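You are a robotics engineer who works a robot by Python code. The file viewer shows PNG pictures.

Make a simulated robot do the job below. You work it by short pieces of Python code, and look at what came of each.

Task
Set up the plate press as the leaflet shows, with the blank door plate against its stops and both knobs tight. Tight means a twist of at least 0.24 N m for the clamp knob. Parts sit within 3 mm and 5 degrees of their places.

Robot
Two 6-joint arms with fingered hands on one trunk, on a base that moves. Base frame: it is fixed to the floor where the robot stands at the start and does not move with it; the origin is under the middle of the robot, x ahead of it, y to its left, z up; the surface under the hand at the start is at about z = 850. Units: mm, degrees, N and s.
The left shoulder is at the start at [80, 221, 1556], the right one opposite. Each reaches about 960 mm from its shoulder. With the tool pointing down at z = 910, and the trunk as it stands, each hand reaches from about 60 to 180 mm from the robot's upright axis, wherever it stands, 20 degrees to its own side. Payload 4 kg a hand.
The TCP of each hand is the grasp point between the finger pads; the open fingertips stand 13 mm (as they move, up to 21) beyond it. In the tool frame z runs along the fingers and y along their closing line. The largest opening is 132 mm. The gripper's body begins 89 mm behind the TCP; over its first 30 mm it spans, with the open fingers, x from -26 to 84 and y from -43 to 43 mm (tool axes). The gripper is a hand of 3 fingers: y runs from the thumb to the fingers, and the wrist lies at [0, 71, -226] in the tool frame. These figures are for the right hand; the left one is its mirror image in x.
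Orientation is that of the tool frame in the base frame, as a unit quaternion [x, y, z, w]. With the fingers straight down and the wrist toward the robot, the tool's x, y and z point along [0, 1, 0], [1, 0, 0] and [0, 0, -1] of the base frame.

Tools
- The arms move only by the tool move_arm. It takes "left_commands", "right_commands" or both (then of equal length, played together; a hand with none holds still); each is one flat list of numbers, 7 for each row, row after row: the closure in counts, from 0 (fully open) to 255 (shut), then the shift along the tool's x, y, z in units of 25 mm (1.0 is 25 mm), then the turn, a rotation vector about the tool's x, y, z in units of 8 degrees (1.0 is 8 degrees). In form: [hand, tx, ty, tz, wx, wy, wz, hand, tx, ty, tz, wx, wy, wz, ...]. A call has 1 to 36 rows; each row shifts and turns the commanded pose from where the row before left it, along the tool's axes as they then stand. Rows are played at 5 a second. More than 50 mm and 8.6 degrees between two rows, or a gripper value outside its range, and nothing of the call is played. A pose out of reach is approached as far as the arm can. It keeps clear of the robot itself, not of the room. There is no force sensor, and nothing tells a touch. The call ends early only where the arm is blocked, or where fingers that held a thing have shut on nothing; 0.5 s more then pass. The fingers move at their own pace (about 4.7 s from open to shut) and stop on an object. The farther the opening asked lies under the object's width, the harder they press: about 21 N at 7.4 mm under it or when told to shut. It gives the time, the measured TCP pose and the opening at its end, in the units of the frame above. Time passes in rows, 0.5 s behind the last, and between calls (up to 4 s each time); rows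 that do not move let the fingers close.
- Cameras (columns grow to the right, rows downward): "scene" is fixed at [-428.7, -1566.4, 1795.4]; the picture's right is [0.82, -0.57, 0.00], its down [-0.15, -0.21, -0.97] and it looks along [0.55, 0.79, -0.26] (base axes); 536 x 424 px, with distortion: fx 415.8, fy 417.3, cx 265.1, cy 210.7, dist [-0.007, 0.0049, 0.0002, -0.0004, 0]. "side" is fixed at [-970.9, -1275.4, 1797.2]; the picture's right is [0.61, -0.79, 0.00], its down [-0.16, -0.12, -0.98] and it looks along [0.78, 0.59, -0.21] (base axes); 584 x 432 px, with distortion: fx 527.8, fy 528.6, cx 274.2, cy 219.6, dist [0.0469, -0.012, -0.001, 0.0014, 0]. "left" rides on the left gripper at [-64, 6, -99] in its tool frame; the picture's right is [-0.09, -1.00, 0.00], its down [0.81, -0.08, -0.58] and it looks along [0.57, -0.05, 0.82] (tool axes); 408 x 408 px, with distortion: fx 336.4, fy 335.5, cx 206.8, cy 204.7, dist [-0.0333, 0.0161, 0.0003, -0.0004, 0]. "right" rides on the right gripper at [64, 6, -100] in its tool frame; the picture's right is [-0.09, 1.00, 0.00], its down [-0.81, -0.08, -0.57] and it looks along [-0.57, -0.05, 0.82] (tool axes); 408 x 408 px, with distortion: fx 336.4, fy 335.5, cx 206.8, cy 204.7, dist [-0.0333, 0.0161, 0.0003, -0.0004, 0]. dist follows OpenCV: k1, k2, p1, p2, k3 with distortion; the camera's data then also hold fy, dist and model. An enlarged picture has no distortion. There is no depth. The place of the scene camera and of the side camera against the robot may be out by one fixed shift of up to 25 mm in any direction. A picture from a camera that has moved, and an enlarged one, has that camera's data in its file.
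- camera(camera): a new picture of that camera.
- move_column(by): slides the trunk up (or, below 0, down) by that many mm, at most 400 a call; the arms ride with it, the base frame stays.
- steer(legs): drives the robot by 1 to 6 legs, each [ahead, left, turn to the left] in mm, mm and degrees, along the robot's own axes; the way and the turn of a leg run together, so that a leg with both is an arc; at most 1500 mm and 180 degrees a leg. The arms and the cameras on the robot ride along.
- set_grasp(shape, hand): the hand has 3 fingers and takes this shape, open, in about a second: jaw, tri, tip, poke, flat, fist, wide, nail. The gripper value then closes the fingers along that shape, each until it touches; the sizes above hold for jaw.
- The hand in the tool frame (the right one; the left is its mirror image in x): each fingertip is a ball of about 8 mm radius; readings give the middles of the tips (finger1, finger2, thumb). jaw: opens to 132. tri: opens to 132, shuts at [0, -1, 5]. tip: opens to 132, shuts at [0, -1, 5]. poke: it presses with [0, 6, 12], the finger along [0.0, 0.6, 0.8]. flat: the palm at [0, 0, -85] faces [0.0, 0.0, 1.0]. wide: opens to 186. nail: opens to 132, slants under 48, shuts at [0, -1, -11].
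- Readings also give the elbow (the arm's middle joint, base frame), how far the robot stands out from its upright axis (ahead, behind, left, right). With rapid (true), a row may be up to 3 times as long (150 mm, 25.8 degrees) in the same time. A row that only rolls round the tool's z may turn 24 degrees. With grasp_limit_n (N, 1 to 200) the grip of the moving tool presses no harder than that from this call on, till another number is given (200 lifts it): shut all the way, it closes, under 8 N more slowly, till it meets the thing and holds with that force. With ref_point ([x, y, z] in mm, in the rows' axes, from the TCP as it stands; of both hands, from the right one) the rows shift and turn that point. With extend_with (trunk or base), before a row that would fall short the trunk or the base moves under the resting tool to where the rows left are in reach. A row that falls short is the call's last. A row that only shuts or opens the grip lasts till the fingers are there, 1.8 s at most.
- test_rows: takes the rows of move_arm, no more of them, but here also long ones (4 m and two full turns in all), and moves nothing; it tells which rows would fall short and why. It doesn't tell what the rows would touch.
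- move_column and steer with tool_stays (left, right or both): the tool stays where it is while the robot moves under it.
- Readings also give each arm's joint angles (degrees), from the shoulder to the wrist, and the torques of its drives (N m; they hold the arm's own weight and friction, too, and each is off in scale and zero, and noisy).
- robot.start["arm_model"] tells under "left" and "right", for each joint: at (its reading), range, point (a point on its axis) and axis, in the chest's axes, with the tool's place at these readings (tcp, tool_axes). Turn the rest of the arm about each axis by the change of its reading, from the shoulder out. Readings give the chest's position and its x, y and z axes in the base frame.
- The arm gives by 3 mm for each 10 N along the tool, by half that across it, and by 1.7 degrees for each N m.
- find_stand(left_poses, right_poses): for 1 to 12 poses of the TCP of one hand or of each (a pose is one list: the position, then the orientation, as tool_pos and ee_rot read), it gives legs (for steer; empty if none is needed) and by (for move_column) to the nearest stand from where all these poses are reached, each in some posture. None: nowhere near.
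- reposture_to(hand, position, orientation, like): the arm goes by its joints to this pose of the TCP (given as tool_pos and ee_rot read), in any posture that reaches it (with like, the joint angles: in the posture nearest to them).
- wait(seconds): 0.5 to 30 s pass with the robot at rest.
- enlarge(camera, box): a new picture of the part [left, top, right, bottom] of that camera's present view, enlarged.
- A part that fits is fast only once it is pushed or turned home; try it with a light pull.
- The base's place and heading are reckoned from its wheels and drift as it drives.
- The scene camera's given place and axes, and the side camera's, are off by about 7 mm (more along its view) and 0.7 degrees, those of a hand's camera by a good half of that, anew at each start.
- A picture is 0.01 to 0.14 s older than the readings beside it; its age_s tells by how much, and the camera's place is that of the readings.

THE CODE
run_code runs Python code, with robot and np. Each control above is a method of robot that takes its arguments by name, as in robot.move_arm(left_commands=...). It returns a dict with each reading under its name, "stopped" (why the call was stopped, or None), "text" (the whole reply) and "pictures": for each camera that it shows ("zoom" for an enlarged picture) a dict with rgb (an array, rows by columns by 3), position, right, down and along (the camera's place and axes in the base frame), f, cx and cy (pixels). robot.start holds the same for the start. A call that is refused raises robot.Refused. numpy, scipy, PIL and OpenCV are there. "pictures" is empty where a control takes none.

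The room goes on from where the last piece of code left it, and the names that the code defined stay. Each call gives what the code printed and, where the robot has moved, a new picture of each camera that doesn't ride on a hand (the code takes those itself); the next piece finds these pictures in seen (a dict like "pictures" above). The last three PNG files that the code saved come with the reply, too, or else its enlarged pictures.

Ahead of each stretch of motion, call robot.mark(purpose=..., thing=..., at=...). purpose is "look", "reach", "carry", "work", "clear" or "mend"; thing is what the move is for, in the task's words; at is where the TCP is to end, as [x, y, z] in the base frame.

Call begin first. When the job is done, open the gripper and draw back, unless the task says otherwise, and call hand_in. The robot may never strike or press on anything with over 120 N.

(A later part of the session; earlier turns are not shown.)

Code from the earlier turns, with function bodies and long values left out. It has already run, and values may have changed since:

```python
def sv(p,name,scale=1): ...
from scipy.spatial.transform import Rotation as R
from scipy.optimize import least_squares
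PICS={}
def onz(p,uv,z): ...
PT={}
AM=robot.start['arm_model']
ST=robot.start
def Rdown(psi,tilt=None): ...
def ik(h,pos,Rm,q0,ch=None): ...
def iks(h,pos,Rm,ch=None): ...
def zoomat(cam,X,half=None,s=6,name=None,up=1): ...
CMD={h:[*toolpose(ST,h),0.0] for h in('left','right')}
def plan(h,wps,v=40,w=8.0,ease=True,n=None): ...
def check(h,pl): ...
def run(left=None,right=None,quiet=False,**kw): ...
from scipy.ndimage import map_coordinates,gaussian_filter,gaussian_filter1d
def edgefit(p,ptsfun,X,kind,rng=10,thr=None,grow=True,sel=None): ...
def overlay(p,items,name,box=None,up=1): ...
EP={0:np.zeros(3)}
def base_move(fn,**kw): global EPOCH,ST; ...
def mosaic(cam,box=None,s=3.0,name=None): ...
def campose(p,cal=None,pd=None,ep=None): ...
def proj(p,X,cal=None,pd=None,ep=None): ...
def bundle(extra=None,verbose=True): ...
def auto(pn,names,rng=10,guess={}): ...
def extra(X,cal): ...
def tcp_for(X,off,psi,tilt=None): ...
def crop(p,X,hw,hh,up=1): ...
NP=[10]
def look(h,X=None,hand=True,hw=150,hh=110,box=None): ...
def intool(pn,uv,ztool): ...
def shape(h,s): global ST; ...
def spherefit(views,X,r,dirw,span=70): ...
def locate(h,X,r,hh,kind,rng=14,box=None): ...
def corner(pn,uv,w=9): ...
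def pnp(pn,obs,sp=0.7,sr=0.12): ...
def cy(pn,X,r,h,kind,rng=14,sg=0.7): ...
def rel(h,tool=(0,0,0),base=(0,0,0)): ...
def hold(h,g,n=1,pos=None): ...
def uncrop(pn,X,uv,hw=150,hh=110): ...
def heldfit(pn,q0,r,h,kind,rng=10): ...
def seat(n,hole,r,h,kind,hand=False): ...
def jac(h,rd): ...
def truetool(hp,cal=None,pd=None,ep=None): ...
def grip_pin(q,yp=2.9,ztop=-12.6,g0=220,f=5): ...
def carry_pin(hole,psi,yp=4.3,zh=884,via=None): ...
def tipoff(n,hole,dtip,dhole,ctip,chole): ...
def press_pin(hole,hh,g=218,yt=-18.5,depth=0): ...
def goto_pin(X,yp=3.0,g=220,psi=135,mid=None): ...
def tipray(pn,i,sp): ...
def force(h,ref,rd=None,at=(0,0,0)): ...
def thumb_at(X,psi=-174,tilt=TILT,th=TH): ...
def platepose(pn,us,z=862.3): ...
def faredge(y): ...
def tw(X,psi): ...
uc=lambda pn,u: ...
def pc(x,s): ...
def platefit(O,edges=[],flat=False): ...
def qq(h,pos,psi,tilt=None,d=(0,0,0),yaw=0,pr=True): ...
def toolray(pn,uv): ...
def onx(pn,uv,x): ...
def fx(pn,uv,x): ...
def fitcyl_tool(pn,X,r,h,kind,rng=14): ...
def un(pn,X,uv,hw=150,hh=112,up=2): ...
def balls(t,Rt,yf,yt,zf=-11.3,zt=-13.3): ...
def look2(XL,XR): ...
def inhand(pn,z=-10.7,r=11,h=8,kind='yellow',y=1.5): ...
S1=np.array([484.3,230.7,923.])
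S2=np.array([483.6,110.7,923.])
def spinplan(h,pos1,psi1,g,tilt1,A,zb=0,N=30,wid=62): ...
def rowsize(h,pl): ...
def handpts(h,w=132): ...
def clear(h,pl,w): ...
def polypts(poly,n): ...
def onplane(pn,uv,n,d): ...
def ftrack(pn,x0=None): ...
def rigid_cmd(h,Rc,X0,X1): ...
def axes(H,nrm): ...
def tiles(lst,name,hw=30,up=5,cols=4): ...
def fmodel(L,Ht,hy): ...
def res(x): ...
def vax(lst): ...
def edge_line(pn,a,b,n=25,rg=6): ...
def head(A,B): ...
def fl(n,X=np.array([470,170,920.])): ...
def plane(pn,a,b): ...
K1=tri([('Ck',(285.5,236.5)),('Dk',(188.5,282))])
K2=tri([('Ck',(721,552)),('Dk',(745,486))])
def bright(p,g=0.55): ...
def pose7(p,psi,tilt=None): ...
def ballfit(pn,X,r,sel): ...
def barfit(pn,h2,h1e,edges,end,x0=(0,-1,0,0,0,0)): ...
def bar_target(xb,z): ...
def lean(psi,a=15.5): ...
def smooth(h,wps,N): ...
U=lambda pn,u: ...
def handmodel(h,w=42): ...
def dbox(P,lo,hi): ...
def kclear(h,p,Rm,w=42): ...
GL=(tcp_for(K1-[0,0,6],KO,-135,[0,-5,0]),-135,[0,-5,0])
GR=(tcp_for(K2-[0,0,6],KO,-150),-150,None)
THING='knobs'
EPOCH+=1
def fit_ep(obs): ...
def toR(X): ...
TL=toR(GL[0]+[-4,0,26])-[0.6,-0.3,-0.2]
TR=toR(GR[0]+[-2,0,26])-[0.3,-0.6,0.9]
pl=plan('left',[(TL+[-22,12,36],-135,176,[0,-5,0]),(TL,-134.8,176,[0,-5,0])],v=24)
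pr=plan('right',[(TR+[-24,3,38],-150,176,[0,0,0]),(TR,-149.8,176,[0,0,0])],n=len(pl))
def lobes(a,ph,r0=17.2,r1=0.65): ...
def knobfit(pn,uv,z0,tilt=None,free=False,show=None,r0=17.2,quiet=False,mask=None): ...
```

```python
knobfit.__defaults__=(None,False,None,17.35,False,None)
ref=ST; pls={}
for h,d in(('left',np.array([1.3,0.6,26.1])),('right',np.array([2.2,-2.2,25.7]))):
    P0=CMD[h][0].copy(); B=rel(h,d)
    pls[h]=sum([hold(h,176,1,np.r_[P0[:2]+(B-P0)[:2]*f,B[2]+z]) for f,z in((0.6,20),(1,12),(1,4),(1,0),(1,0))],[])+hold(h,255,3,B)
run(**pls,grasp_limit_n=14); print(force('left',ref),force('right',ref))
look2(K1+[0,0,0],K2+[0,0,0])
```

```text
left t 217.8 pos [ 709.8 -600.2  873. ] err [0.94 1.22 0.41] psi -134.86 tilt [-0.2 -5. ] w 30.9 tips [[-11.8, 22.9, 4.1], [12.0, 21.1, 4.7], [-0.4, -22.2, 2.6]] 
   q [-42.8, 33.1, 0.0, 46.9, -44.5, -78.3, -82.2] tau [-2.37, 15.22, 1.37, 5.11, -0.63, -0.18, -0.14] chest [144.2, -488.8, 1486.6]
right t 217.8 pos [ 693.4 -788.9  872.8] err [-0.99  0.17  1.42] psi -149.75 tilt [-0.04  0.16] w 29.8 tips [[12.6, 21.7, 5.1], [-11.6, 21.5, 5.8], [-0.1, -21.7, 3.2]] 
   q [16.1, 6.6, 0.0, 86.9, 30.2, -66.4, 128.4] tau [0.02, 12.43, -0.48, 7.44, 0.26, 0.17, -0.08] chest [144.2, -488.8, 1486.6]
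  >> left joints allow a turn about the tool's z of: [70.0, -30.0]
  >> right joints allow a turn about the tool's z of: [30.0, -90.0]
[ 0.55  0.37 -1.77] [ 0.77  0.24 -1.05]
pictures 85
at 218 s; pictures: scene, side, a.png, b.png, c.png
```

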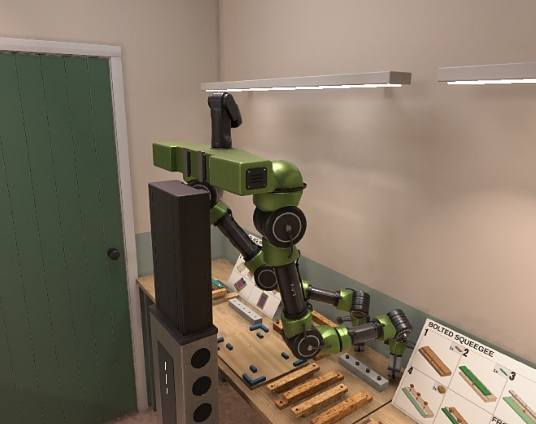

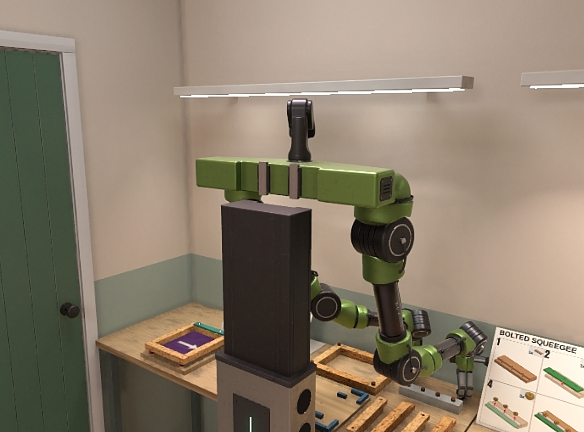

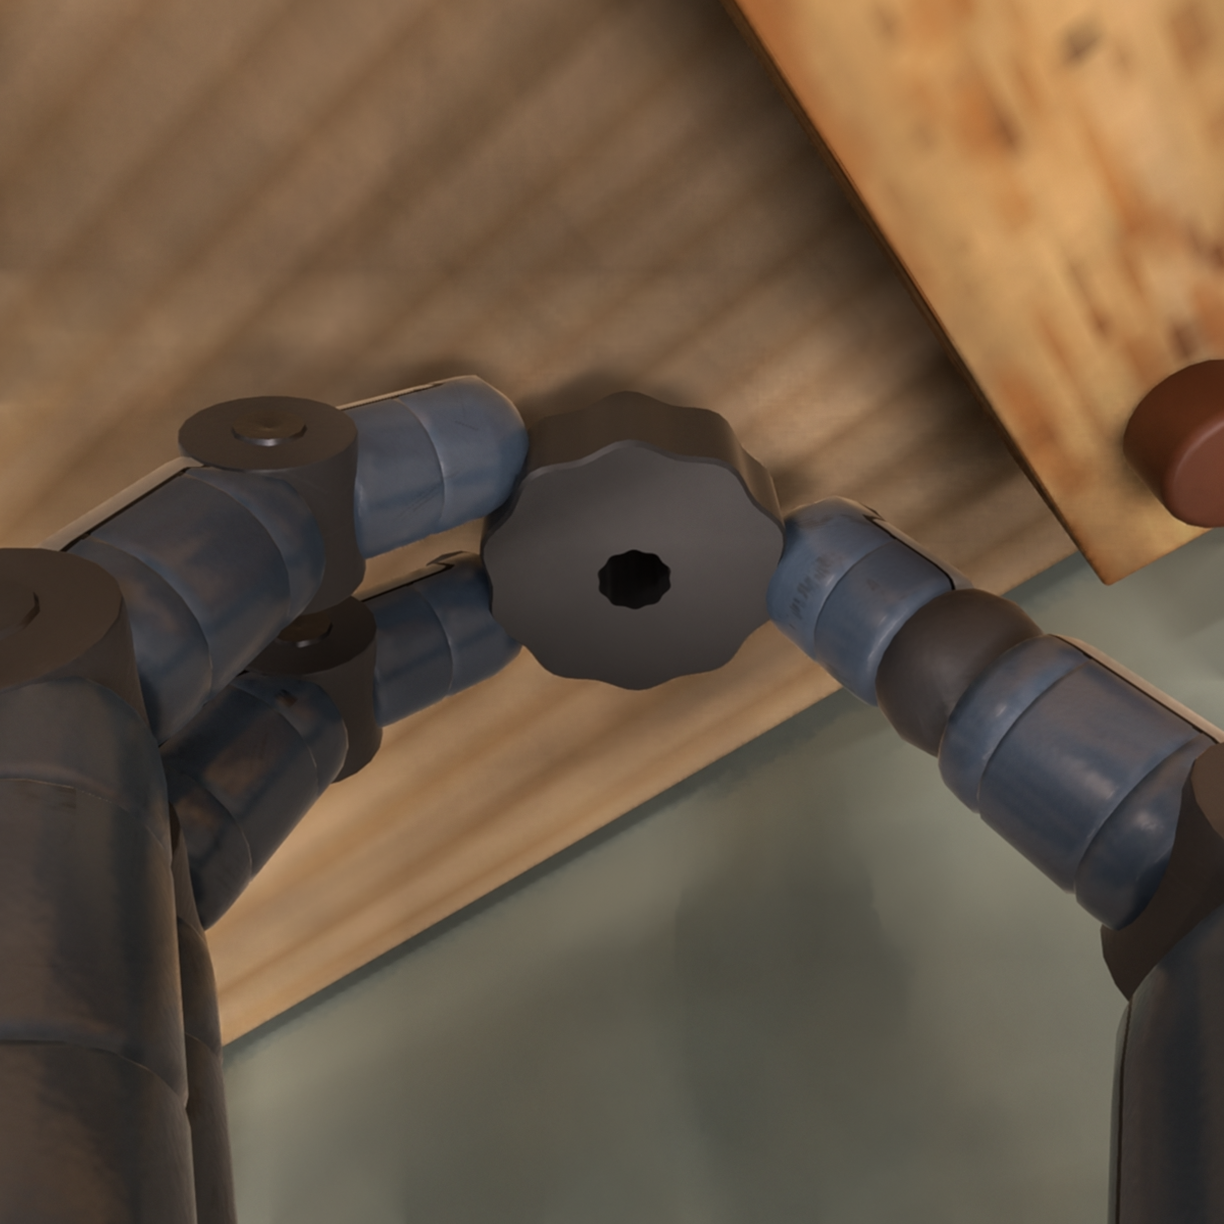

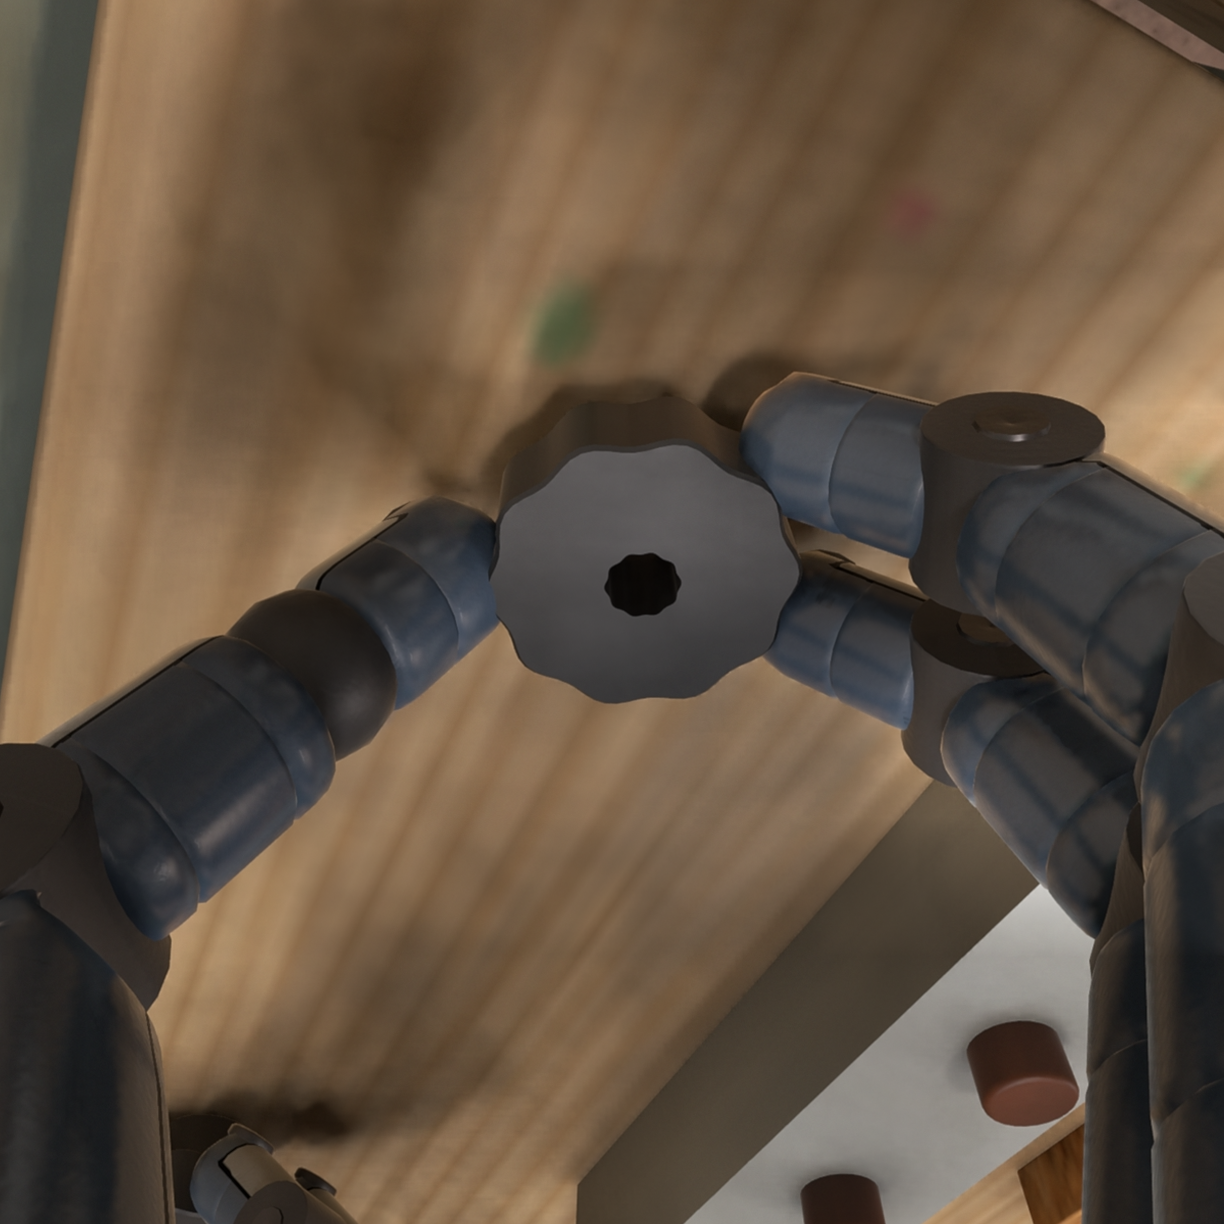

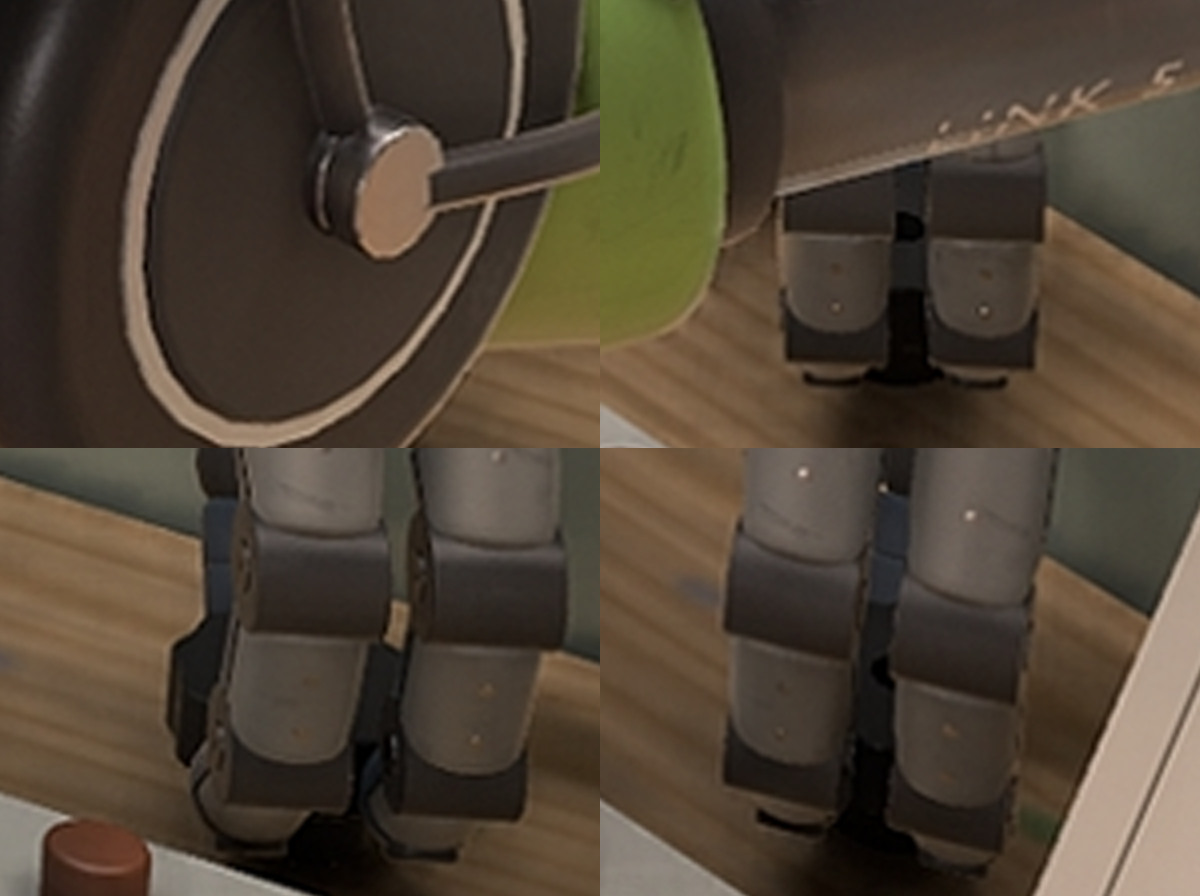

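```python
kL=knobfit('L85',(634,579),-1.5); kR=knobfit('R85',(643,584),-1.5)
def kpose(axis_xy,ztop,phi,kx):
    """tool pose that holds a knob (top centre kx[:3], tilt kx[3:5] in tool axes) upright at the given place, turned to heading phi"""
    Rm=Rdown(phi)@R.from_rotvec(np.radians([kx[3],kx[4],0])).as_matrix().T
    return np.r_[axis_xy[:2],ztop]-Rm@np.array(kx[:3]),Rm
def sweep(h,S,ztop,kx,bx,by,cz):
    ch=(np.array([bx+1,by,cz]),np.eye(3)); sh=ch[0]+AM[h]['point'][0]; yaw=np.degrees(np.arctan2(*(S-sh)[1::-1])); Q=[]
    q=None
    for a in range(-160,161,20):
        p,Rm=kpose(S,ztop,yaw+a,kx)
        if q is None: q=iks(h,p,Rm,ch)[0]
        q,ok=ik(h,p,Rm,q,ch)
        if not ok: return None
        Q.append(q.copy())
    Q=np.array(Q); return int(115+Q[:,5].min()),int(Q[:,3].min())
for ln in(0,3,6,8):
    for cz in(1585,1555):
        print('lean',ln,'chest',cz,[(bx,sweep('left',S1,947,[0,1.5,-1.5,ln,0],bx,170.7,cz),sweep('left',S1,938,[0,1.5,-1.5,ln,0],bx,170.7,cz)) for bx in(-10,-40,-60,-80,-100)])
```

```text
L85 knob in tool [-0.52  1.29 -2.66 -1.38 -3.71 28.27] inl 153 base [ 704.22 -608.8   875.61]
R85 knob in tool [-2.17  2.78  0.46  2.22 -0.05 19.87] inl 178 base [ 687.14 -796.8   872.73]
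lean 0 chest 1585 [(-10, (-6, 58), (-5, 55)), (-40, (-3, 48), (0, 45)), (-60, (0, 39), (3, 35)), (-80, (6, 25), None), (-100, None, None)]
lean 0 chest 1555 [(-10, (-12, 65), (-10, 63)), (-40, (-9, 56), (-7, 54)), (-60, (-6, 49), (-4, 46)), (-80, (-2, 40), (0, 37)), (-100, (3, 27), (7, 18))]
lean 3 chest 1585 [(-10, (-5, 62), (-4, 60)), (-40, (-2, 53), (0, 51)), (-60, (0, 46), (2, 43)), (-80, (4, 36), (7, 32)), (-100, (12, 18), None)]
lean 3 chest 1555 [(-10, (-11, 69), (-9, 67)), (-40, (-8, 61), (-6, 59)), (-60, (-6, 54), (-4, 52)), (-80, (-3, 47), (-1, 44)), (-100, (1, 37), (3, 33))]
lean 6 chest 1585 [(-10, (-4, 66), (-2, 64)), (-40, (-1, 58), (0, 56)), (-60, (0, 52), (2, 49)), (-80, (3, 44), (6, 40)), (-100, (8, 33), (11, 28))]
lean 6 chest 1555 [(-10, (-9, 72), (-8, 71)), (-40, (-7, 65), (-5, 63)), (-60, (-5, 59), (-3, 57)), (-80, (-2, 52), (0, 50)), (-100, (0, 44), (2, 42))]
lean 8 chest 1585 [(-10, (-3, 69), (-1, 67)), (-40, (0, 61), (0, 59)), (-60, (1, 55), (3, 52)), (-80, (4, 48), (6, 45)), (-100, (8, 39), (10, 35))]
lean 8 chest 1555 [(-10, (-8, 75), (-7, 73)), (-40, (-6, 67), (-4, 66)), (-60, (-4, 62), (-2, 60)), (-80, (-2, 56), (0, 54)), (-100, (0, 48), (2, 46))]
at 218 s; pictures: none, as the robot has not moved
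```

```python
robot.mark(purpose='carry',thing=THING,at=[484.,231.,946.])
pls={}
for h in('left','right'):
    P0=CMD[h][0].copy(); pls[h]=plan(h,[(P0+[-3,-1,24],),(P0+[-22,-2,44],),(P0+[-60,-2,50],)],n=8)
run(**pls); look2(np.array(ST['left_tool_pos'])-[0,8,10],np.array(ST['right_tool_pos'])-[0,8,10])
```

```text
left t 219.9 pos [ 649.7 -602.3  923.1] err [0.84 1.12 0.51] psi -134.86 tilt [-0.1  -5.05] w 30.9 tips [[-11.8, 22.9, 4.1], [12.0, 21.1, 4.7], [-0.4, -22.2, 2.6]] 
   q [-47.4, 23.0, 0.0, 71.6, -43.7, -91.9, -89.1] tau [-2.85, 13.45, 1.54, 5.45, -0.6, -0.17, -0.23] chest [142.9, -488.6, 1484.6]
right t 219.9 pos [ 635.  -789.9  922.2] err [0.61 1.17 0.82] psi -149.75 tilt [0. 0.] w 28.8 tips [[12.6, 21.7, 5.1], [-11.6, 21.5, 5.8], [0.1, -22.2, 3.6]] 
   q [18.9, -1.7, 0.0, 104.7, 29.9, -76.0, 130.8] tau [0.37, 9.27, -0.58, 7.74, 0.31, 0.1, -0.1] chest [142.9, -488.6, 1484.6]
  >> left joints allow a turn about the tool's z of: [70.0, -50.0]
  >> right joints allow a turn about the tool's z of: [30.0, -60.0]
pictures 86
at 220 s; pictures: scene, side, a.png, b.png, c.png
```

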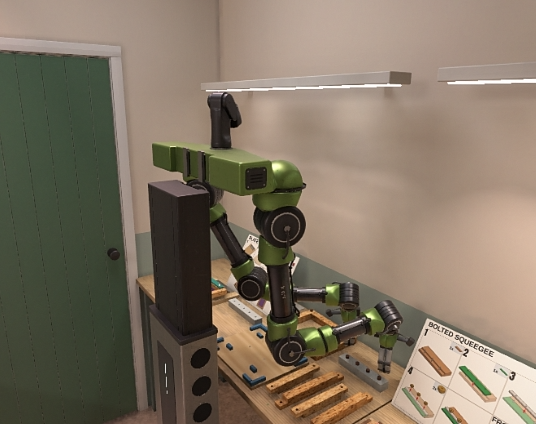

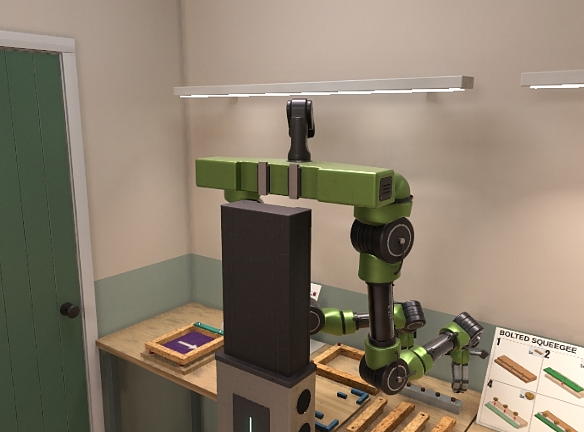

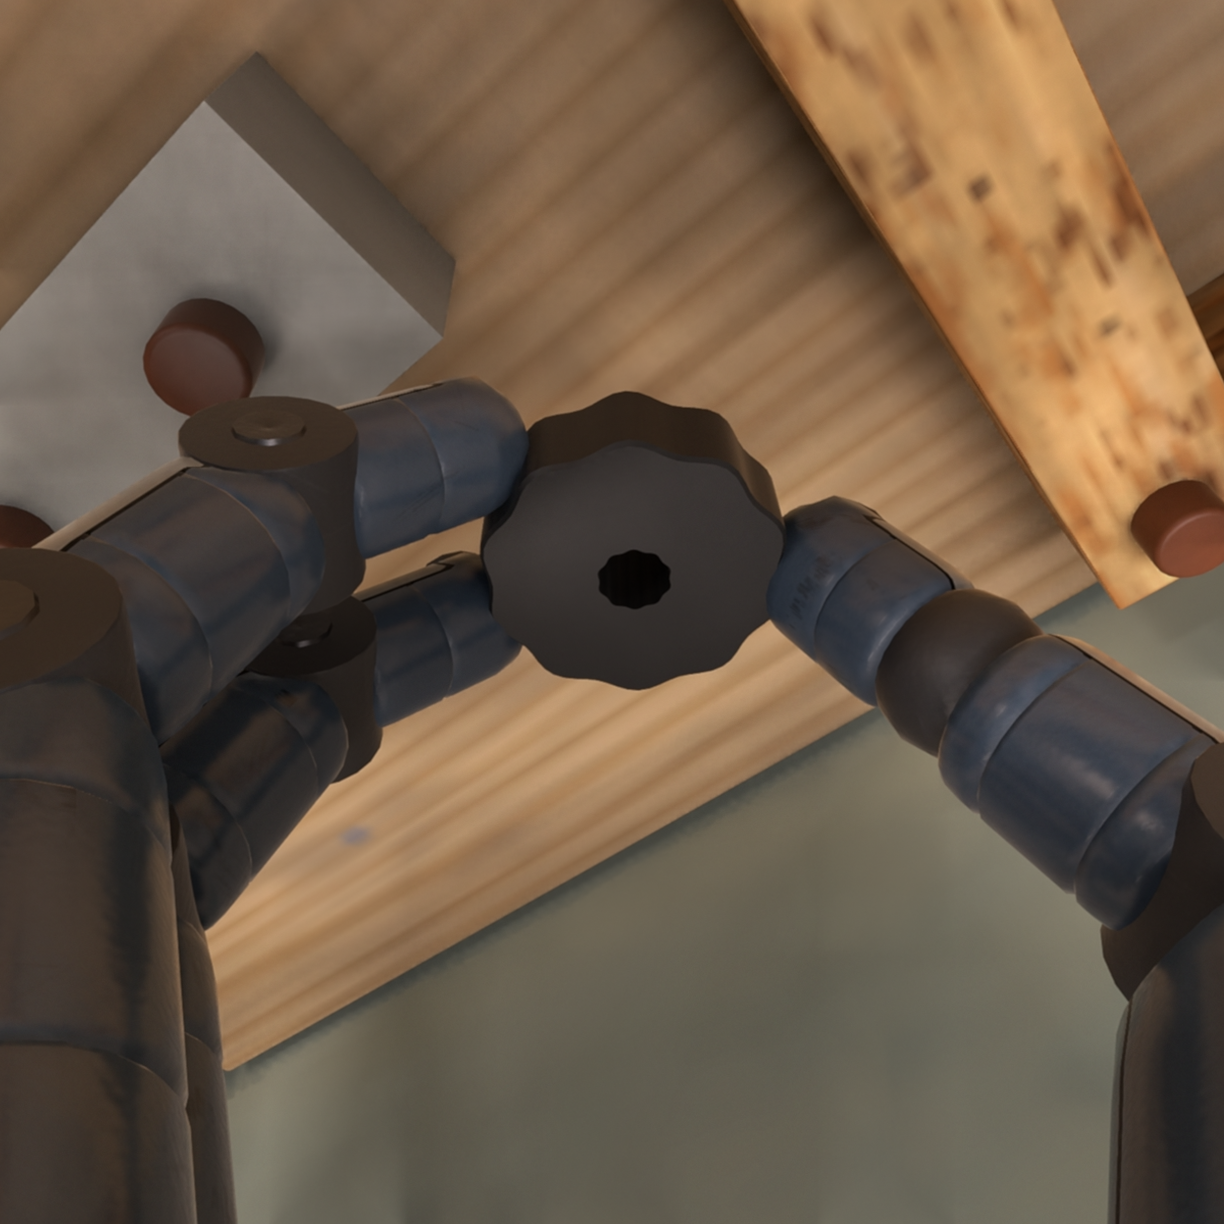

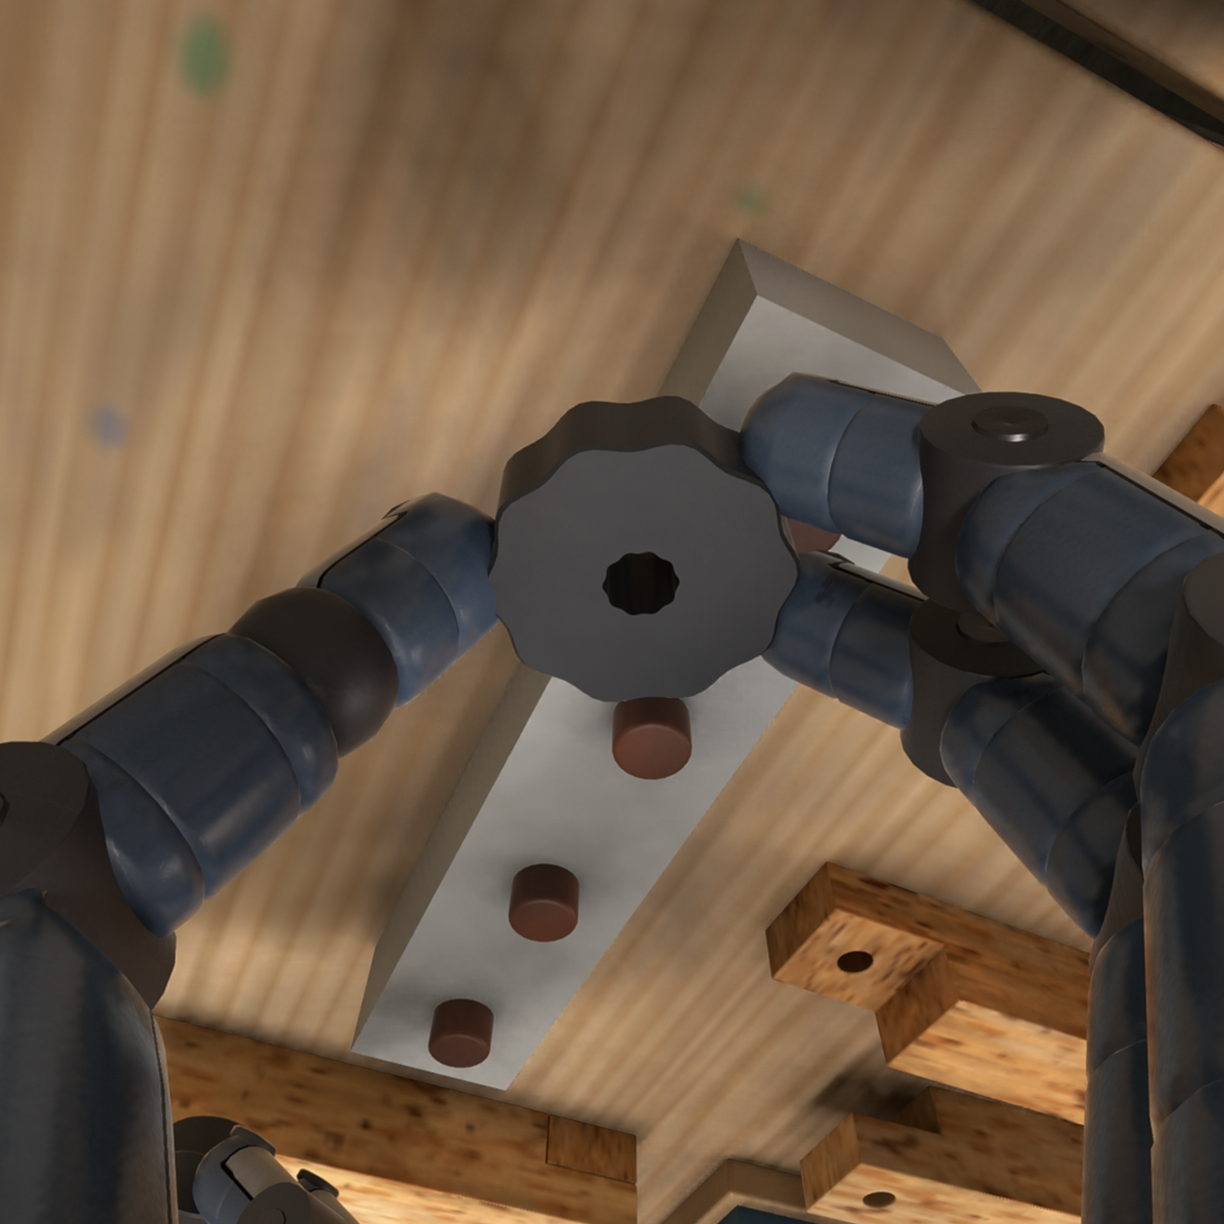

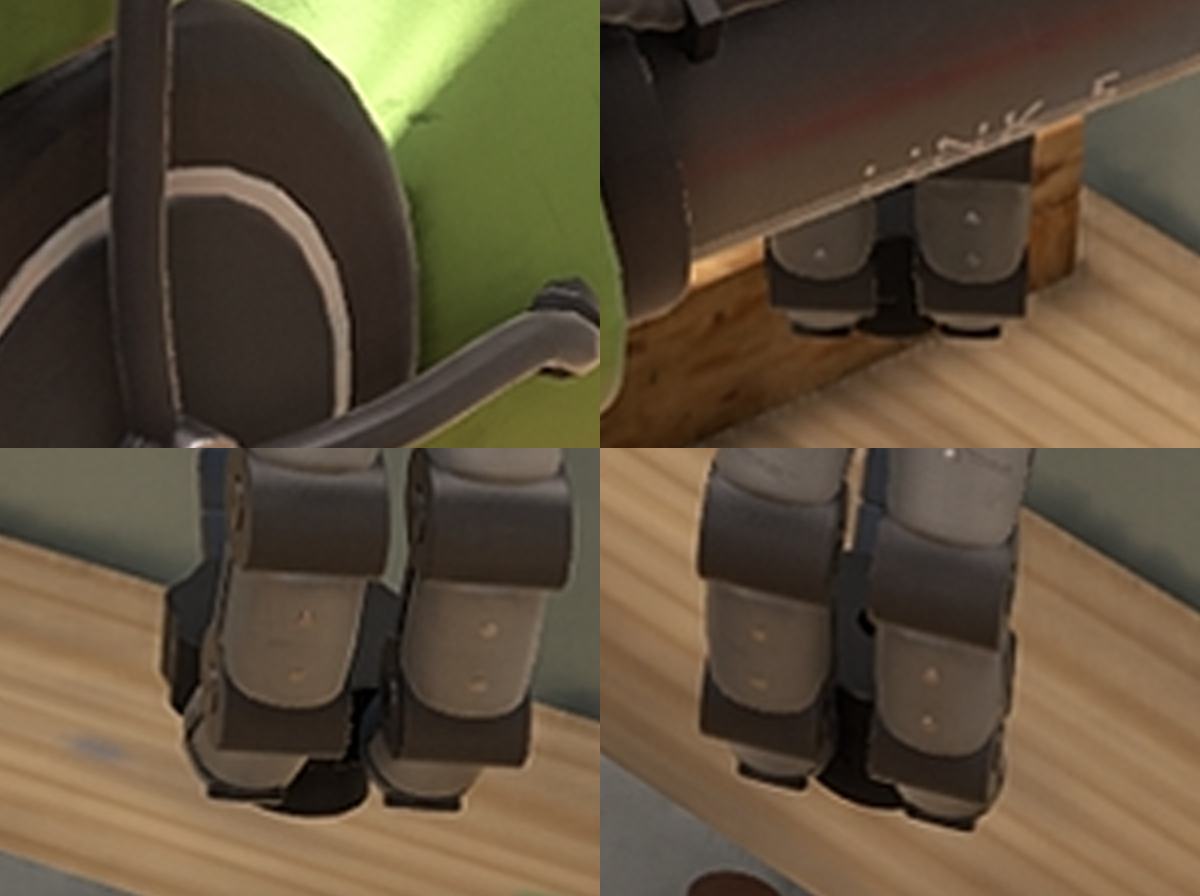

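```python
rd=base_move(robot.move_column,by=100)
EPOCH+=1; EP[EPOCH]=np.zeros(3)
rd=base_move(robot.steer,legs=[[-217,657,0]])
NP[0]=87; sv(mosaic('left',s=3,name='L87'),'a.png'); sv(mosaic('right',s=3,name='R87'),'b.png'); sv(zoomat('scene',np.array([420,170,920.]),up=2,name='C87'),'c.png'); zoomat('side',np.array([420,170,920.]),up=2,name='D87');
```

```text
time: 221.6
left_tool_pos: [649.3, -602.8, 1022.8]
left_ee_rot: [0.923, -0.381, 0.042, -0.016]
left_gripper_width: 30.9
left_shape: jaw
left_fingertips: [[-11.8, 22.9, 4.1], [12.0, 21.1, 4.7], [-0.4, -22.2, 2.6]]
left_joint angles: [-47.4, 23.1, 0.0, 71.4, -43.7, -91.9, -89.0]
left_joint torques: [-2.22, 12.98, 1.23, 6.03, -0.63, -0.14, -0.26]
left_elbow: [344.4, -400.4, 1254.6]
right_tool_pos: [634.3, -790.6, 1021.8]
right_ee_rot: [0.867, -0.498, -0.001, 0.001]
right_gripper_width: 28.8
right_shape: jaw
right_fingertips: [[12.6, 21.7, 5.1], [-11.6, 21.5, 5.8], [0.1, -22.2, 3.6]]
right_joint angles: [18.9, -1.8, 0.0, 104.7, 29.8, -76.0, 130.8]
right_joint torques: [-0.14, 9.54, -0.6, 7.84, 0.28, 0.16, -0.07]
right_elbow: [246.5, -716.2, 1206.1]
trunk travel left (down, up): [-838.0, 2.0]
robot x, y, heading: [142.2, -488.3, 0.3]
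stands out: [559.0, 290.0, 320.0, 403.0]
chest position: [144.6, -488.2, 1584.9]
chest axes: [[1.0, 0.0065, -0.0018], [-0.0065, 1.0, 0.0011], [0.0018, -0.0011, 1.0]]
time: 225.9
left_tool_pos: [424.4, 54.4, 1023.2]
left_ee_rot: [0.924, -0.381, 0.042, -0.016]
left_gripper_width: 29.4
left_shape: jaw
left_fingertips: [[-12.0, 21.8, 5.2], [12.0, 21.1, 4.7], [0.1, -22.4, 3.8]]
left_joint angles: [-47.4, 23.0, 0.0, 71.7, -43.7, -92.0, -89.2]
left_joint torques: [-2.77, 13.86, 1.35, 4.87, -0.67, 0.06, -0.16]
left_elbow: [115.7, 257.2, 1255.5]
right_tool_pos: [409.2, -133.8, 1022.4]
right_ee_rot: [0.867, -0.497, 0.0, 0.001]
right_gripper_width: 28.8
right_shape: jaw
right_fingertips: [[12.6, 21.7, 5.1], [-11.6, 21.5, 5.8], [0.1, -22.2, 3.6]]
right_joint angles: [18.9, -1.8, 0.0, 104.9, 29.8, -76.1, 130.9]
right_joint torques: [0.47, 10.31, -0.45, 7.28, 0.36, 0.15, -0.12]
right_elbow: [22.7, -62.8, 1207.4]
trunk travel left (down, up): [-838.0, 2.0]
robot x, y, heading: [-79.6, 167.3, 0.5]
stands out: [559.0, 290.0, 321.0, 402.0]
chest position: [-81.5, 167.1, 1585.6]
chest axes: [[1.0, 0.0081, -0.0018], [-0.0081, 1.0, 0.0004], [0.0018, -0.0004, 1.0]]
at 226 s; pictures: scene, side, a.png, b.png, c.png
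```

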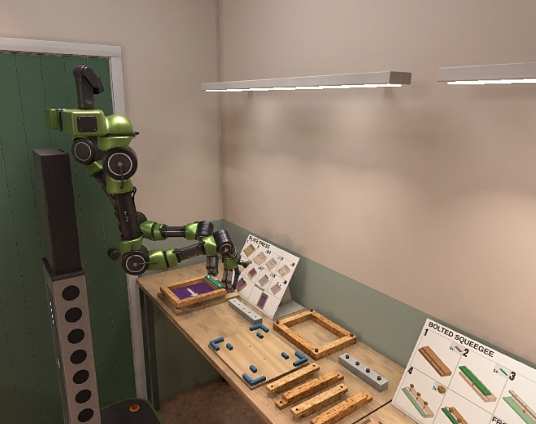

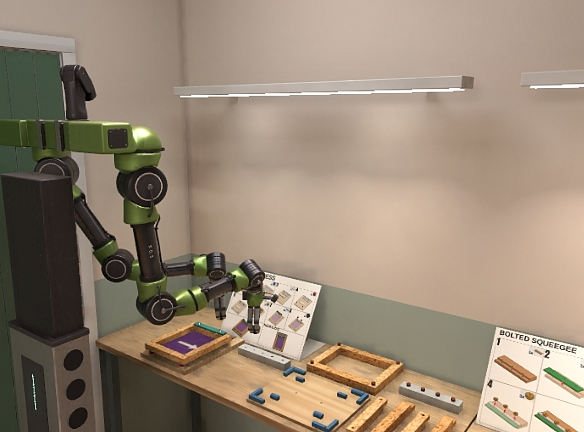

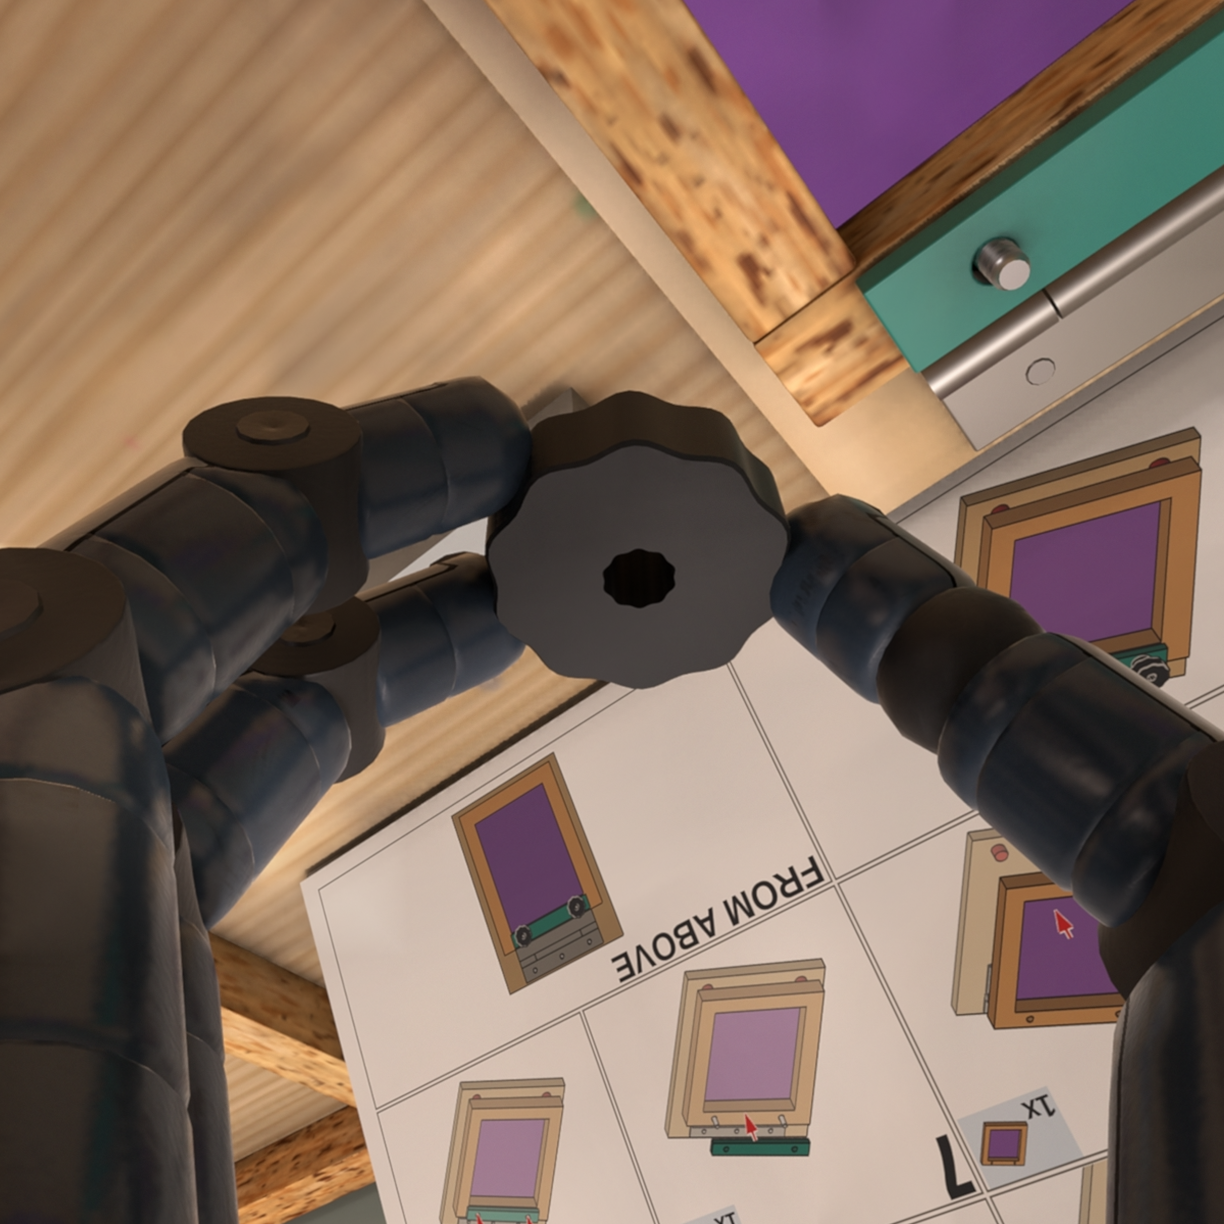

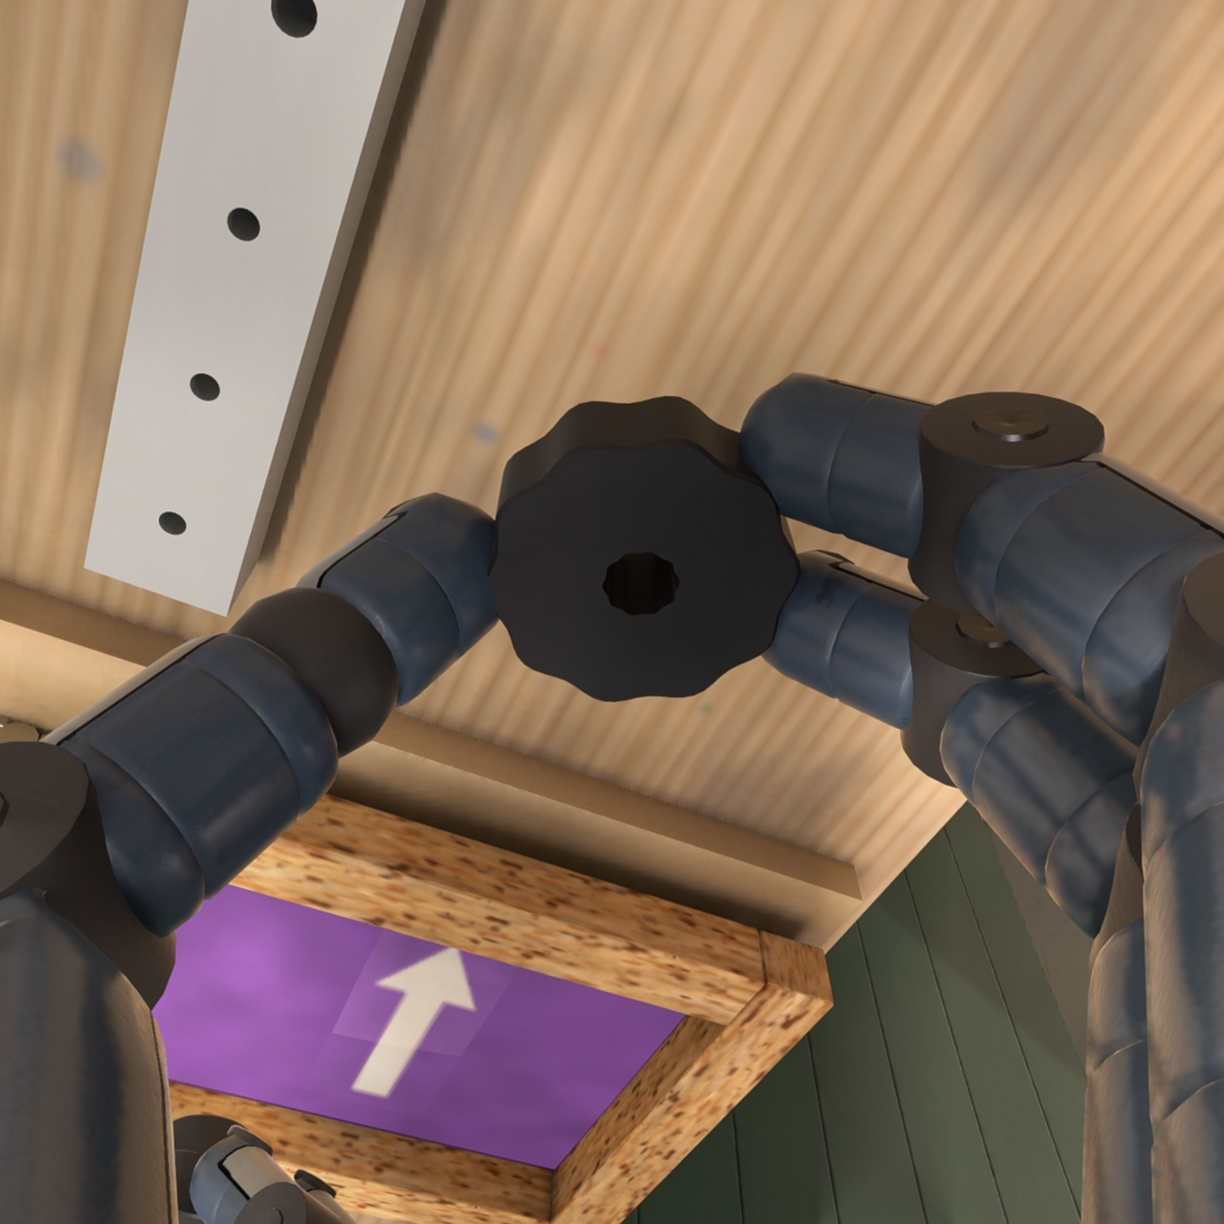

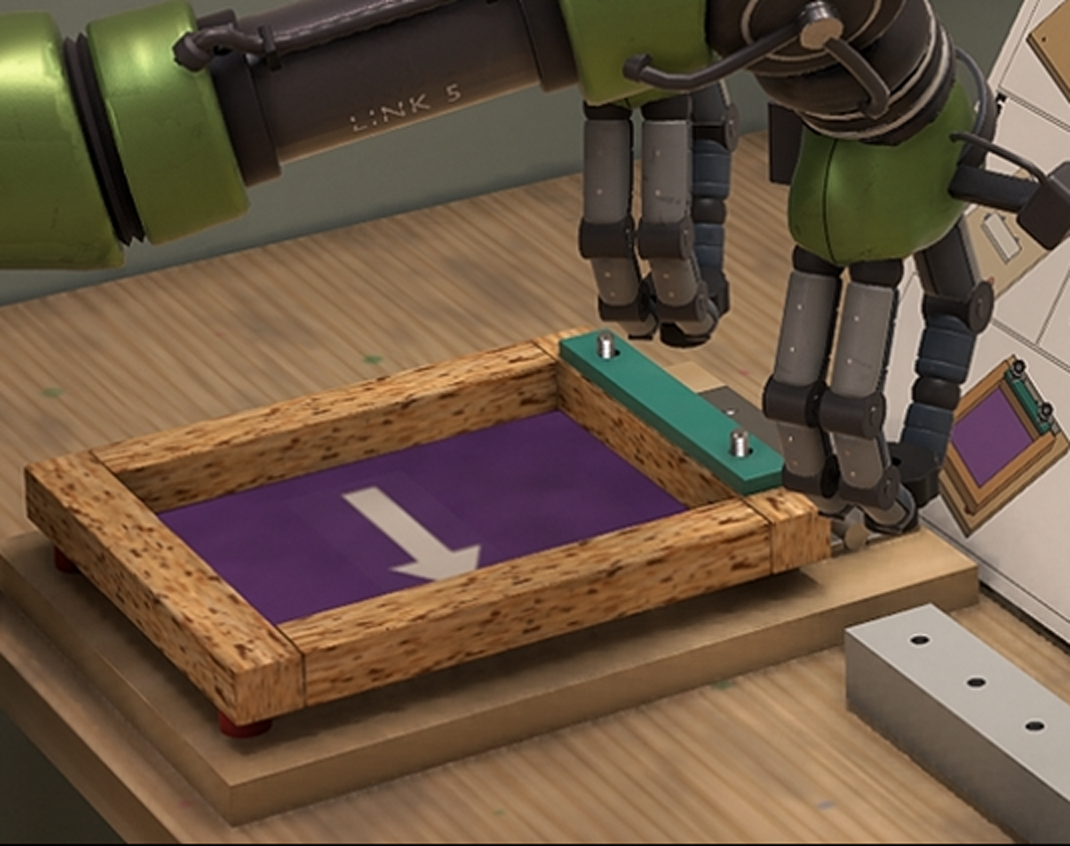

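```python
hb=lambda k: np.r_[PT[k][:2],879.8]
fit_ep([('L87',S2,(1013.5,275)),('L87',PT['sc3'],(1040.5,371.5)),('R87',hb('B1'),(173,523)),('R87',hb('B2'),(205,386.5)),('R87',hb('B3'),(244,224)),('R87',PT['hd1'],(227,616)),('R87',PT['hd2'],(84,568)),('R87',PT['bNR'],(862,900))])
print(toR(S1)-S1,toR(S2)-S2)
def knobfit2(pn,uv,x0,show=None,Hh=12.0,tw=0.05,quiet=False,search=True):
    """knob pose in tool axes from hole, far top rim and near lower rim; x=(centre of top, tilt x,y, phase)"""
    p=PICS[pn]; t,Rt=truetool(pn); o,d=toolray(pn,uv); sg=1 if p['cam']=='right' else -1
    g=gaussian_filter(np.sqrt(p['rgb'].astype(float)).mean(2),1.0)
    c=np.radians(5 if sg>0 else 175); an=c+np.radians(np.linspace(-34,34,40)+(-14*sg)); af=c+np.pi+np.radians(np.linspace(-48,48,56)+(8*sg)); ah=np.linspace(0,2*np.pi,48,endpoint=False)
    def pts(x,e=0):
        M=np.r_[lobes(an+e,x[5],17.35)+[0,0,Hh],lobes(af+e,x[5],16.95)+[0,0,0.05],lobes(ah+e,x[5],4.13,0.15)]
        return proj(p,(R.from_rotvec(np.radians([x[3],x[4],0])).apply(M)+x[:3])@Rt.T+t)
    def prof(x,rg):
        V=pts(x); T=pts(x,0.01)-V; N=np.c_[T[:,1],-T[:,0]]; N/=np.linalg.norm(N,axis=1)[:,None]; N*=np.sign(((V-uv)*N).sum(1))[:,None]
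        s=np.arange(-rg,rg+.01,.125); P=V[:,None]+s[None,:,None]*N[:,None]
        I=map_coordinates(g,[P[...,1],P[...,0]],order=1,mode='nearest'); return V,N,s,gaussian_filter1d(I,4,axis=1,order=1,mode='nearest')
    x=np.array(x0,float); x[:3]=o+d*(x[2]-o[2])/d[2]; tilt=x[3:5].copy()
    def refine(x):
        for rg in(8,4,3):
            V,N,s,G=prof(x,rg); k=G.argmax(1); E=V+N*s[k][:,None]; w=(k>0)&(k<len(s)-1)
            sol=least_squares(lambda x:np.r_[((pts(x)-E)*N).sum(1)*w,np.tile((x[3:5]-tilt)*tw,40 if tw>1 else 1)],x,loss='soft_l1',f_scale=0.4); x=sol.x
        return int(((np.abs(sol.fun[:144])<0.6)&w).sum()),x
    ni,x=max([refine(np.r_[x[:5],ph]) for ph in((0,9,18,27) if search else (x[5],))],key=lambda r:r[0]); x[5]%=36
    if not quiet: print(pn,'knob',x,'inl',ni,'base',t+Rt@x[:3])
    if show: u=np.array(uv); overlay(pn,[pts(x)],show,box=[u[0]-200,u[1]-220,u[0]+200,u[1]+180],up=3)
    return x
for Hh in(11.3,11.7,12):
    knobfit2('L84',(632,485),[0,0,24,-3.5,-3.7,30],Hh=Hh); knobfit2('R84',(607,462),[0,0,24,0.1,0.2,20],Hh=Hh)
kL=knobfit2('L87',(639,578),[0,0,-1.5,-3,-3.7,28],show='a.png'); kR=knobfit2('R87',(641,583),[0,0,-1.5,0,0,20],show='b.png')
knobfit2('L86',(634,579),[0,0,-1.5,-3,-3.7,28]); knobfit2('R86',(641,583),[0,0,-1.5,0,0,20]);
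```

```text
EP [ 2.06 -1.31 -0.45 -0.36 -0.25  0.16 -0.34  0.47 -0.59] res [-0.32  0.77  0.06 -1.56  0.03 -0.45  0.29  0.29 -0.11  0.53 -1.65 -0.52  0.   -0.56  0.95  1.83]
[-3.91  5.11  0.  ] [-2.96  5.11  0.  ]
L84 knob [ 1.42  1.02 23.73 -3.8  -3.98 29.63] inl 124 base [ 705.22 -608.84  875.43]
R84 knob [ 2.65 -1.15 23.25  0.15  0.05 20.23] inl 118 base [ 689.96 -796.8   875.02]
L84 knob [ 1.76  0.97 24.37 -3.62 -3.57 29.73] inl 130 base [ 705.55 -609.05  874.81]
R84 knob [ 2.46 -1.18 23.64  0.54 -0.2  20.15] inl 115 base [ 689.89 -796.62  874.63]
L84 knob [ 2.01  0.94 24.83 -3.46 -3.29 29.83] inl 130 base [ 705.79 -609.2   874.37]
R84 knob [ 2.3  -1.2  23.97  0.65 -0.5  20.22] inl 114 base [ 689.82 -796.47  874.3 ]
L87 knob [ 0.    0.68 -1.9  -2.22 -3.59 28.38] inl 119 base [ 426.69   49.94 1025.43]
R87 knob [-0.94  2.63 -0.88  1.52 -0.24 19.84] inl 120 base [ 408.19 -138.29 1023.44]
L86 knob [-0.01  1.23 -2.21 -1.14 -3.77 28.28] inl 126 base [ 645.56 -610.4   925.1 ]
R86 knob [-0.88  2.63 -0.97  1.49 -0.34 19.93] inl 104 base [ 628.78 -798.99  922.87]
at 226 s; pictures: a.png, b.png
```

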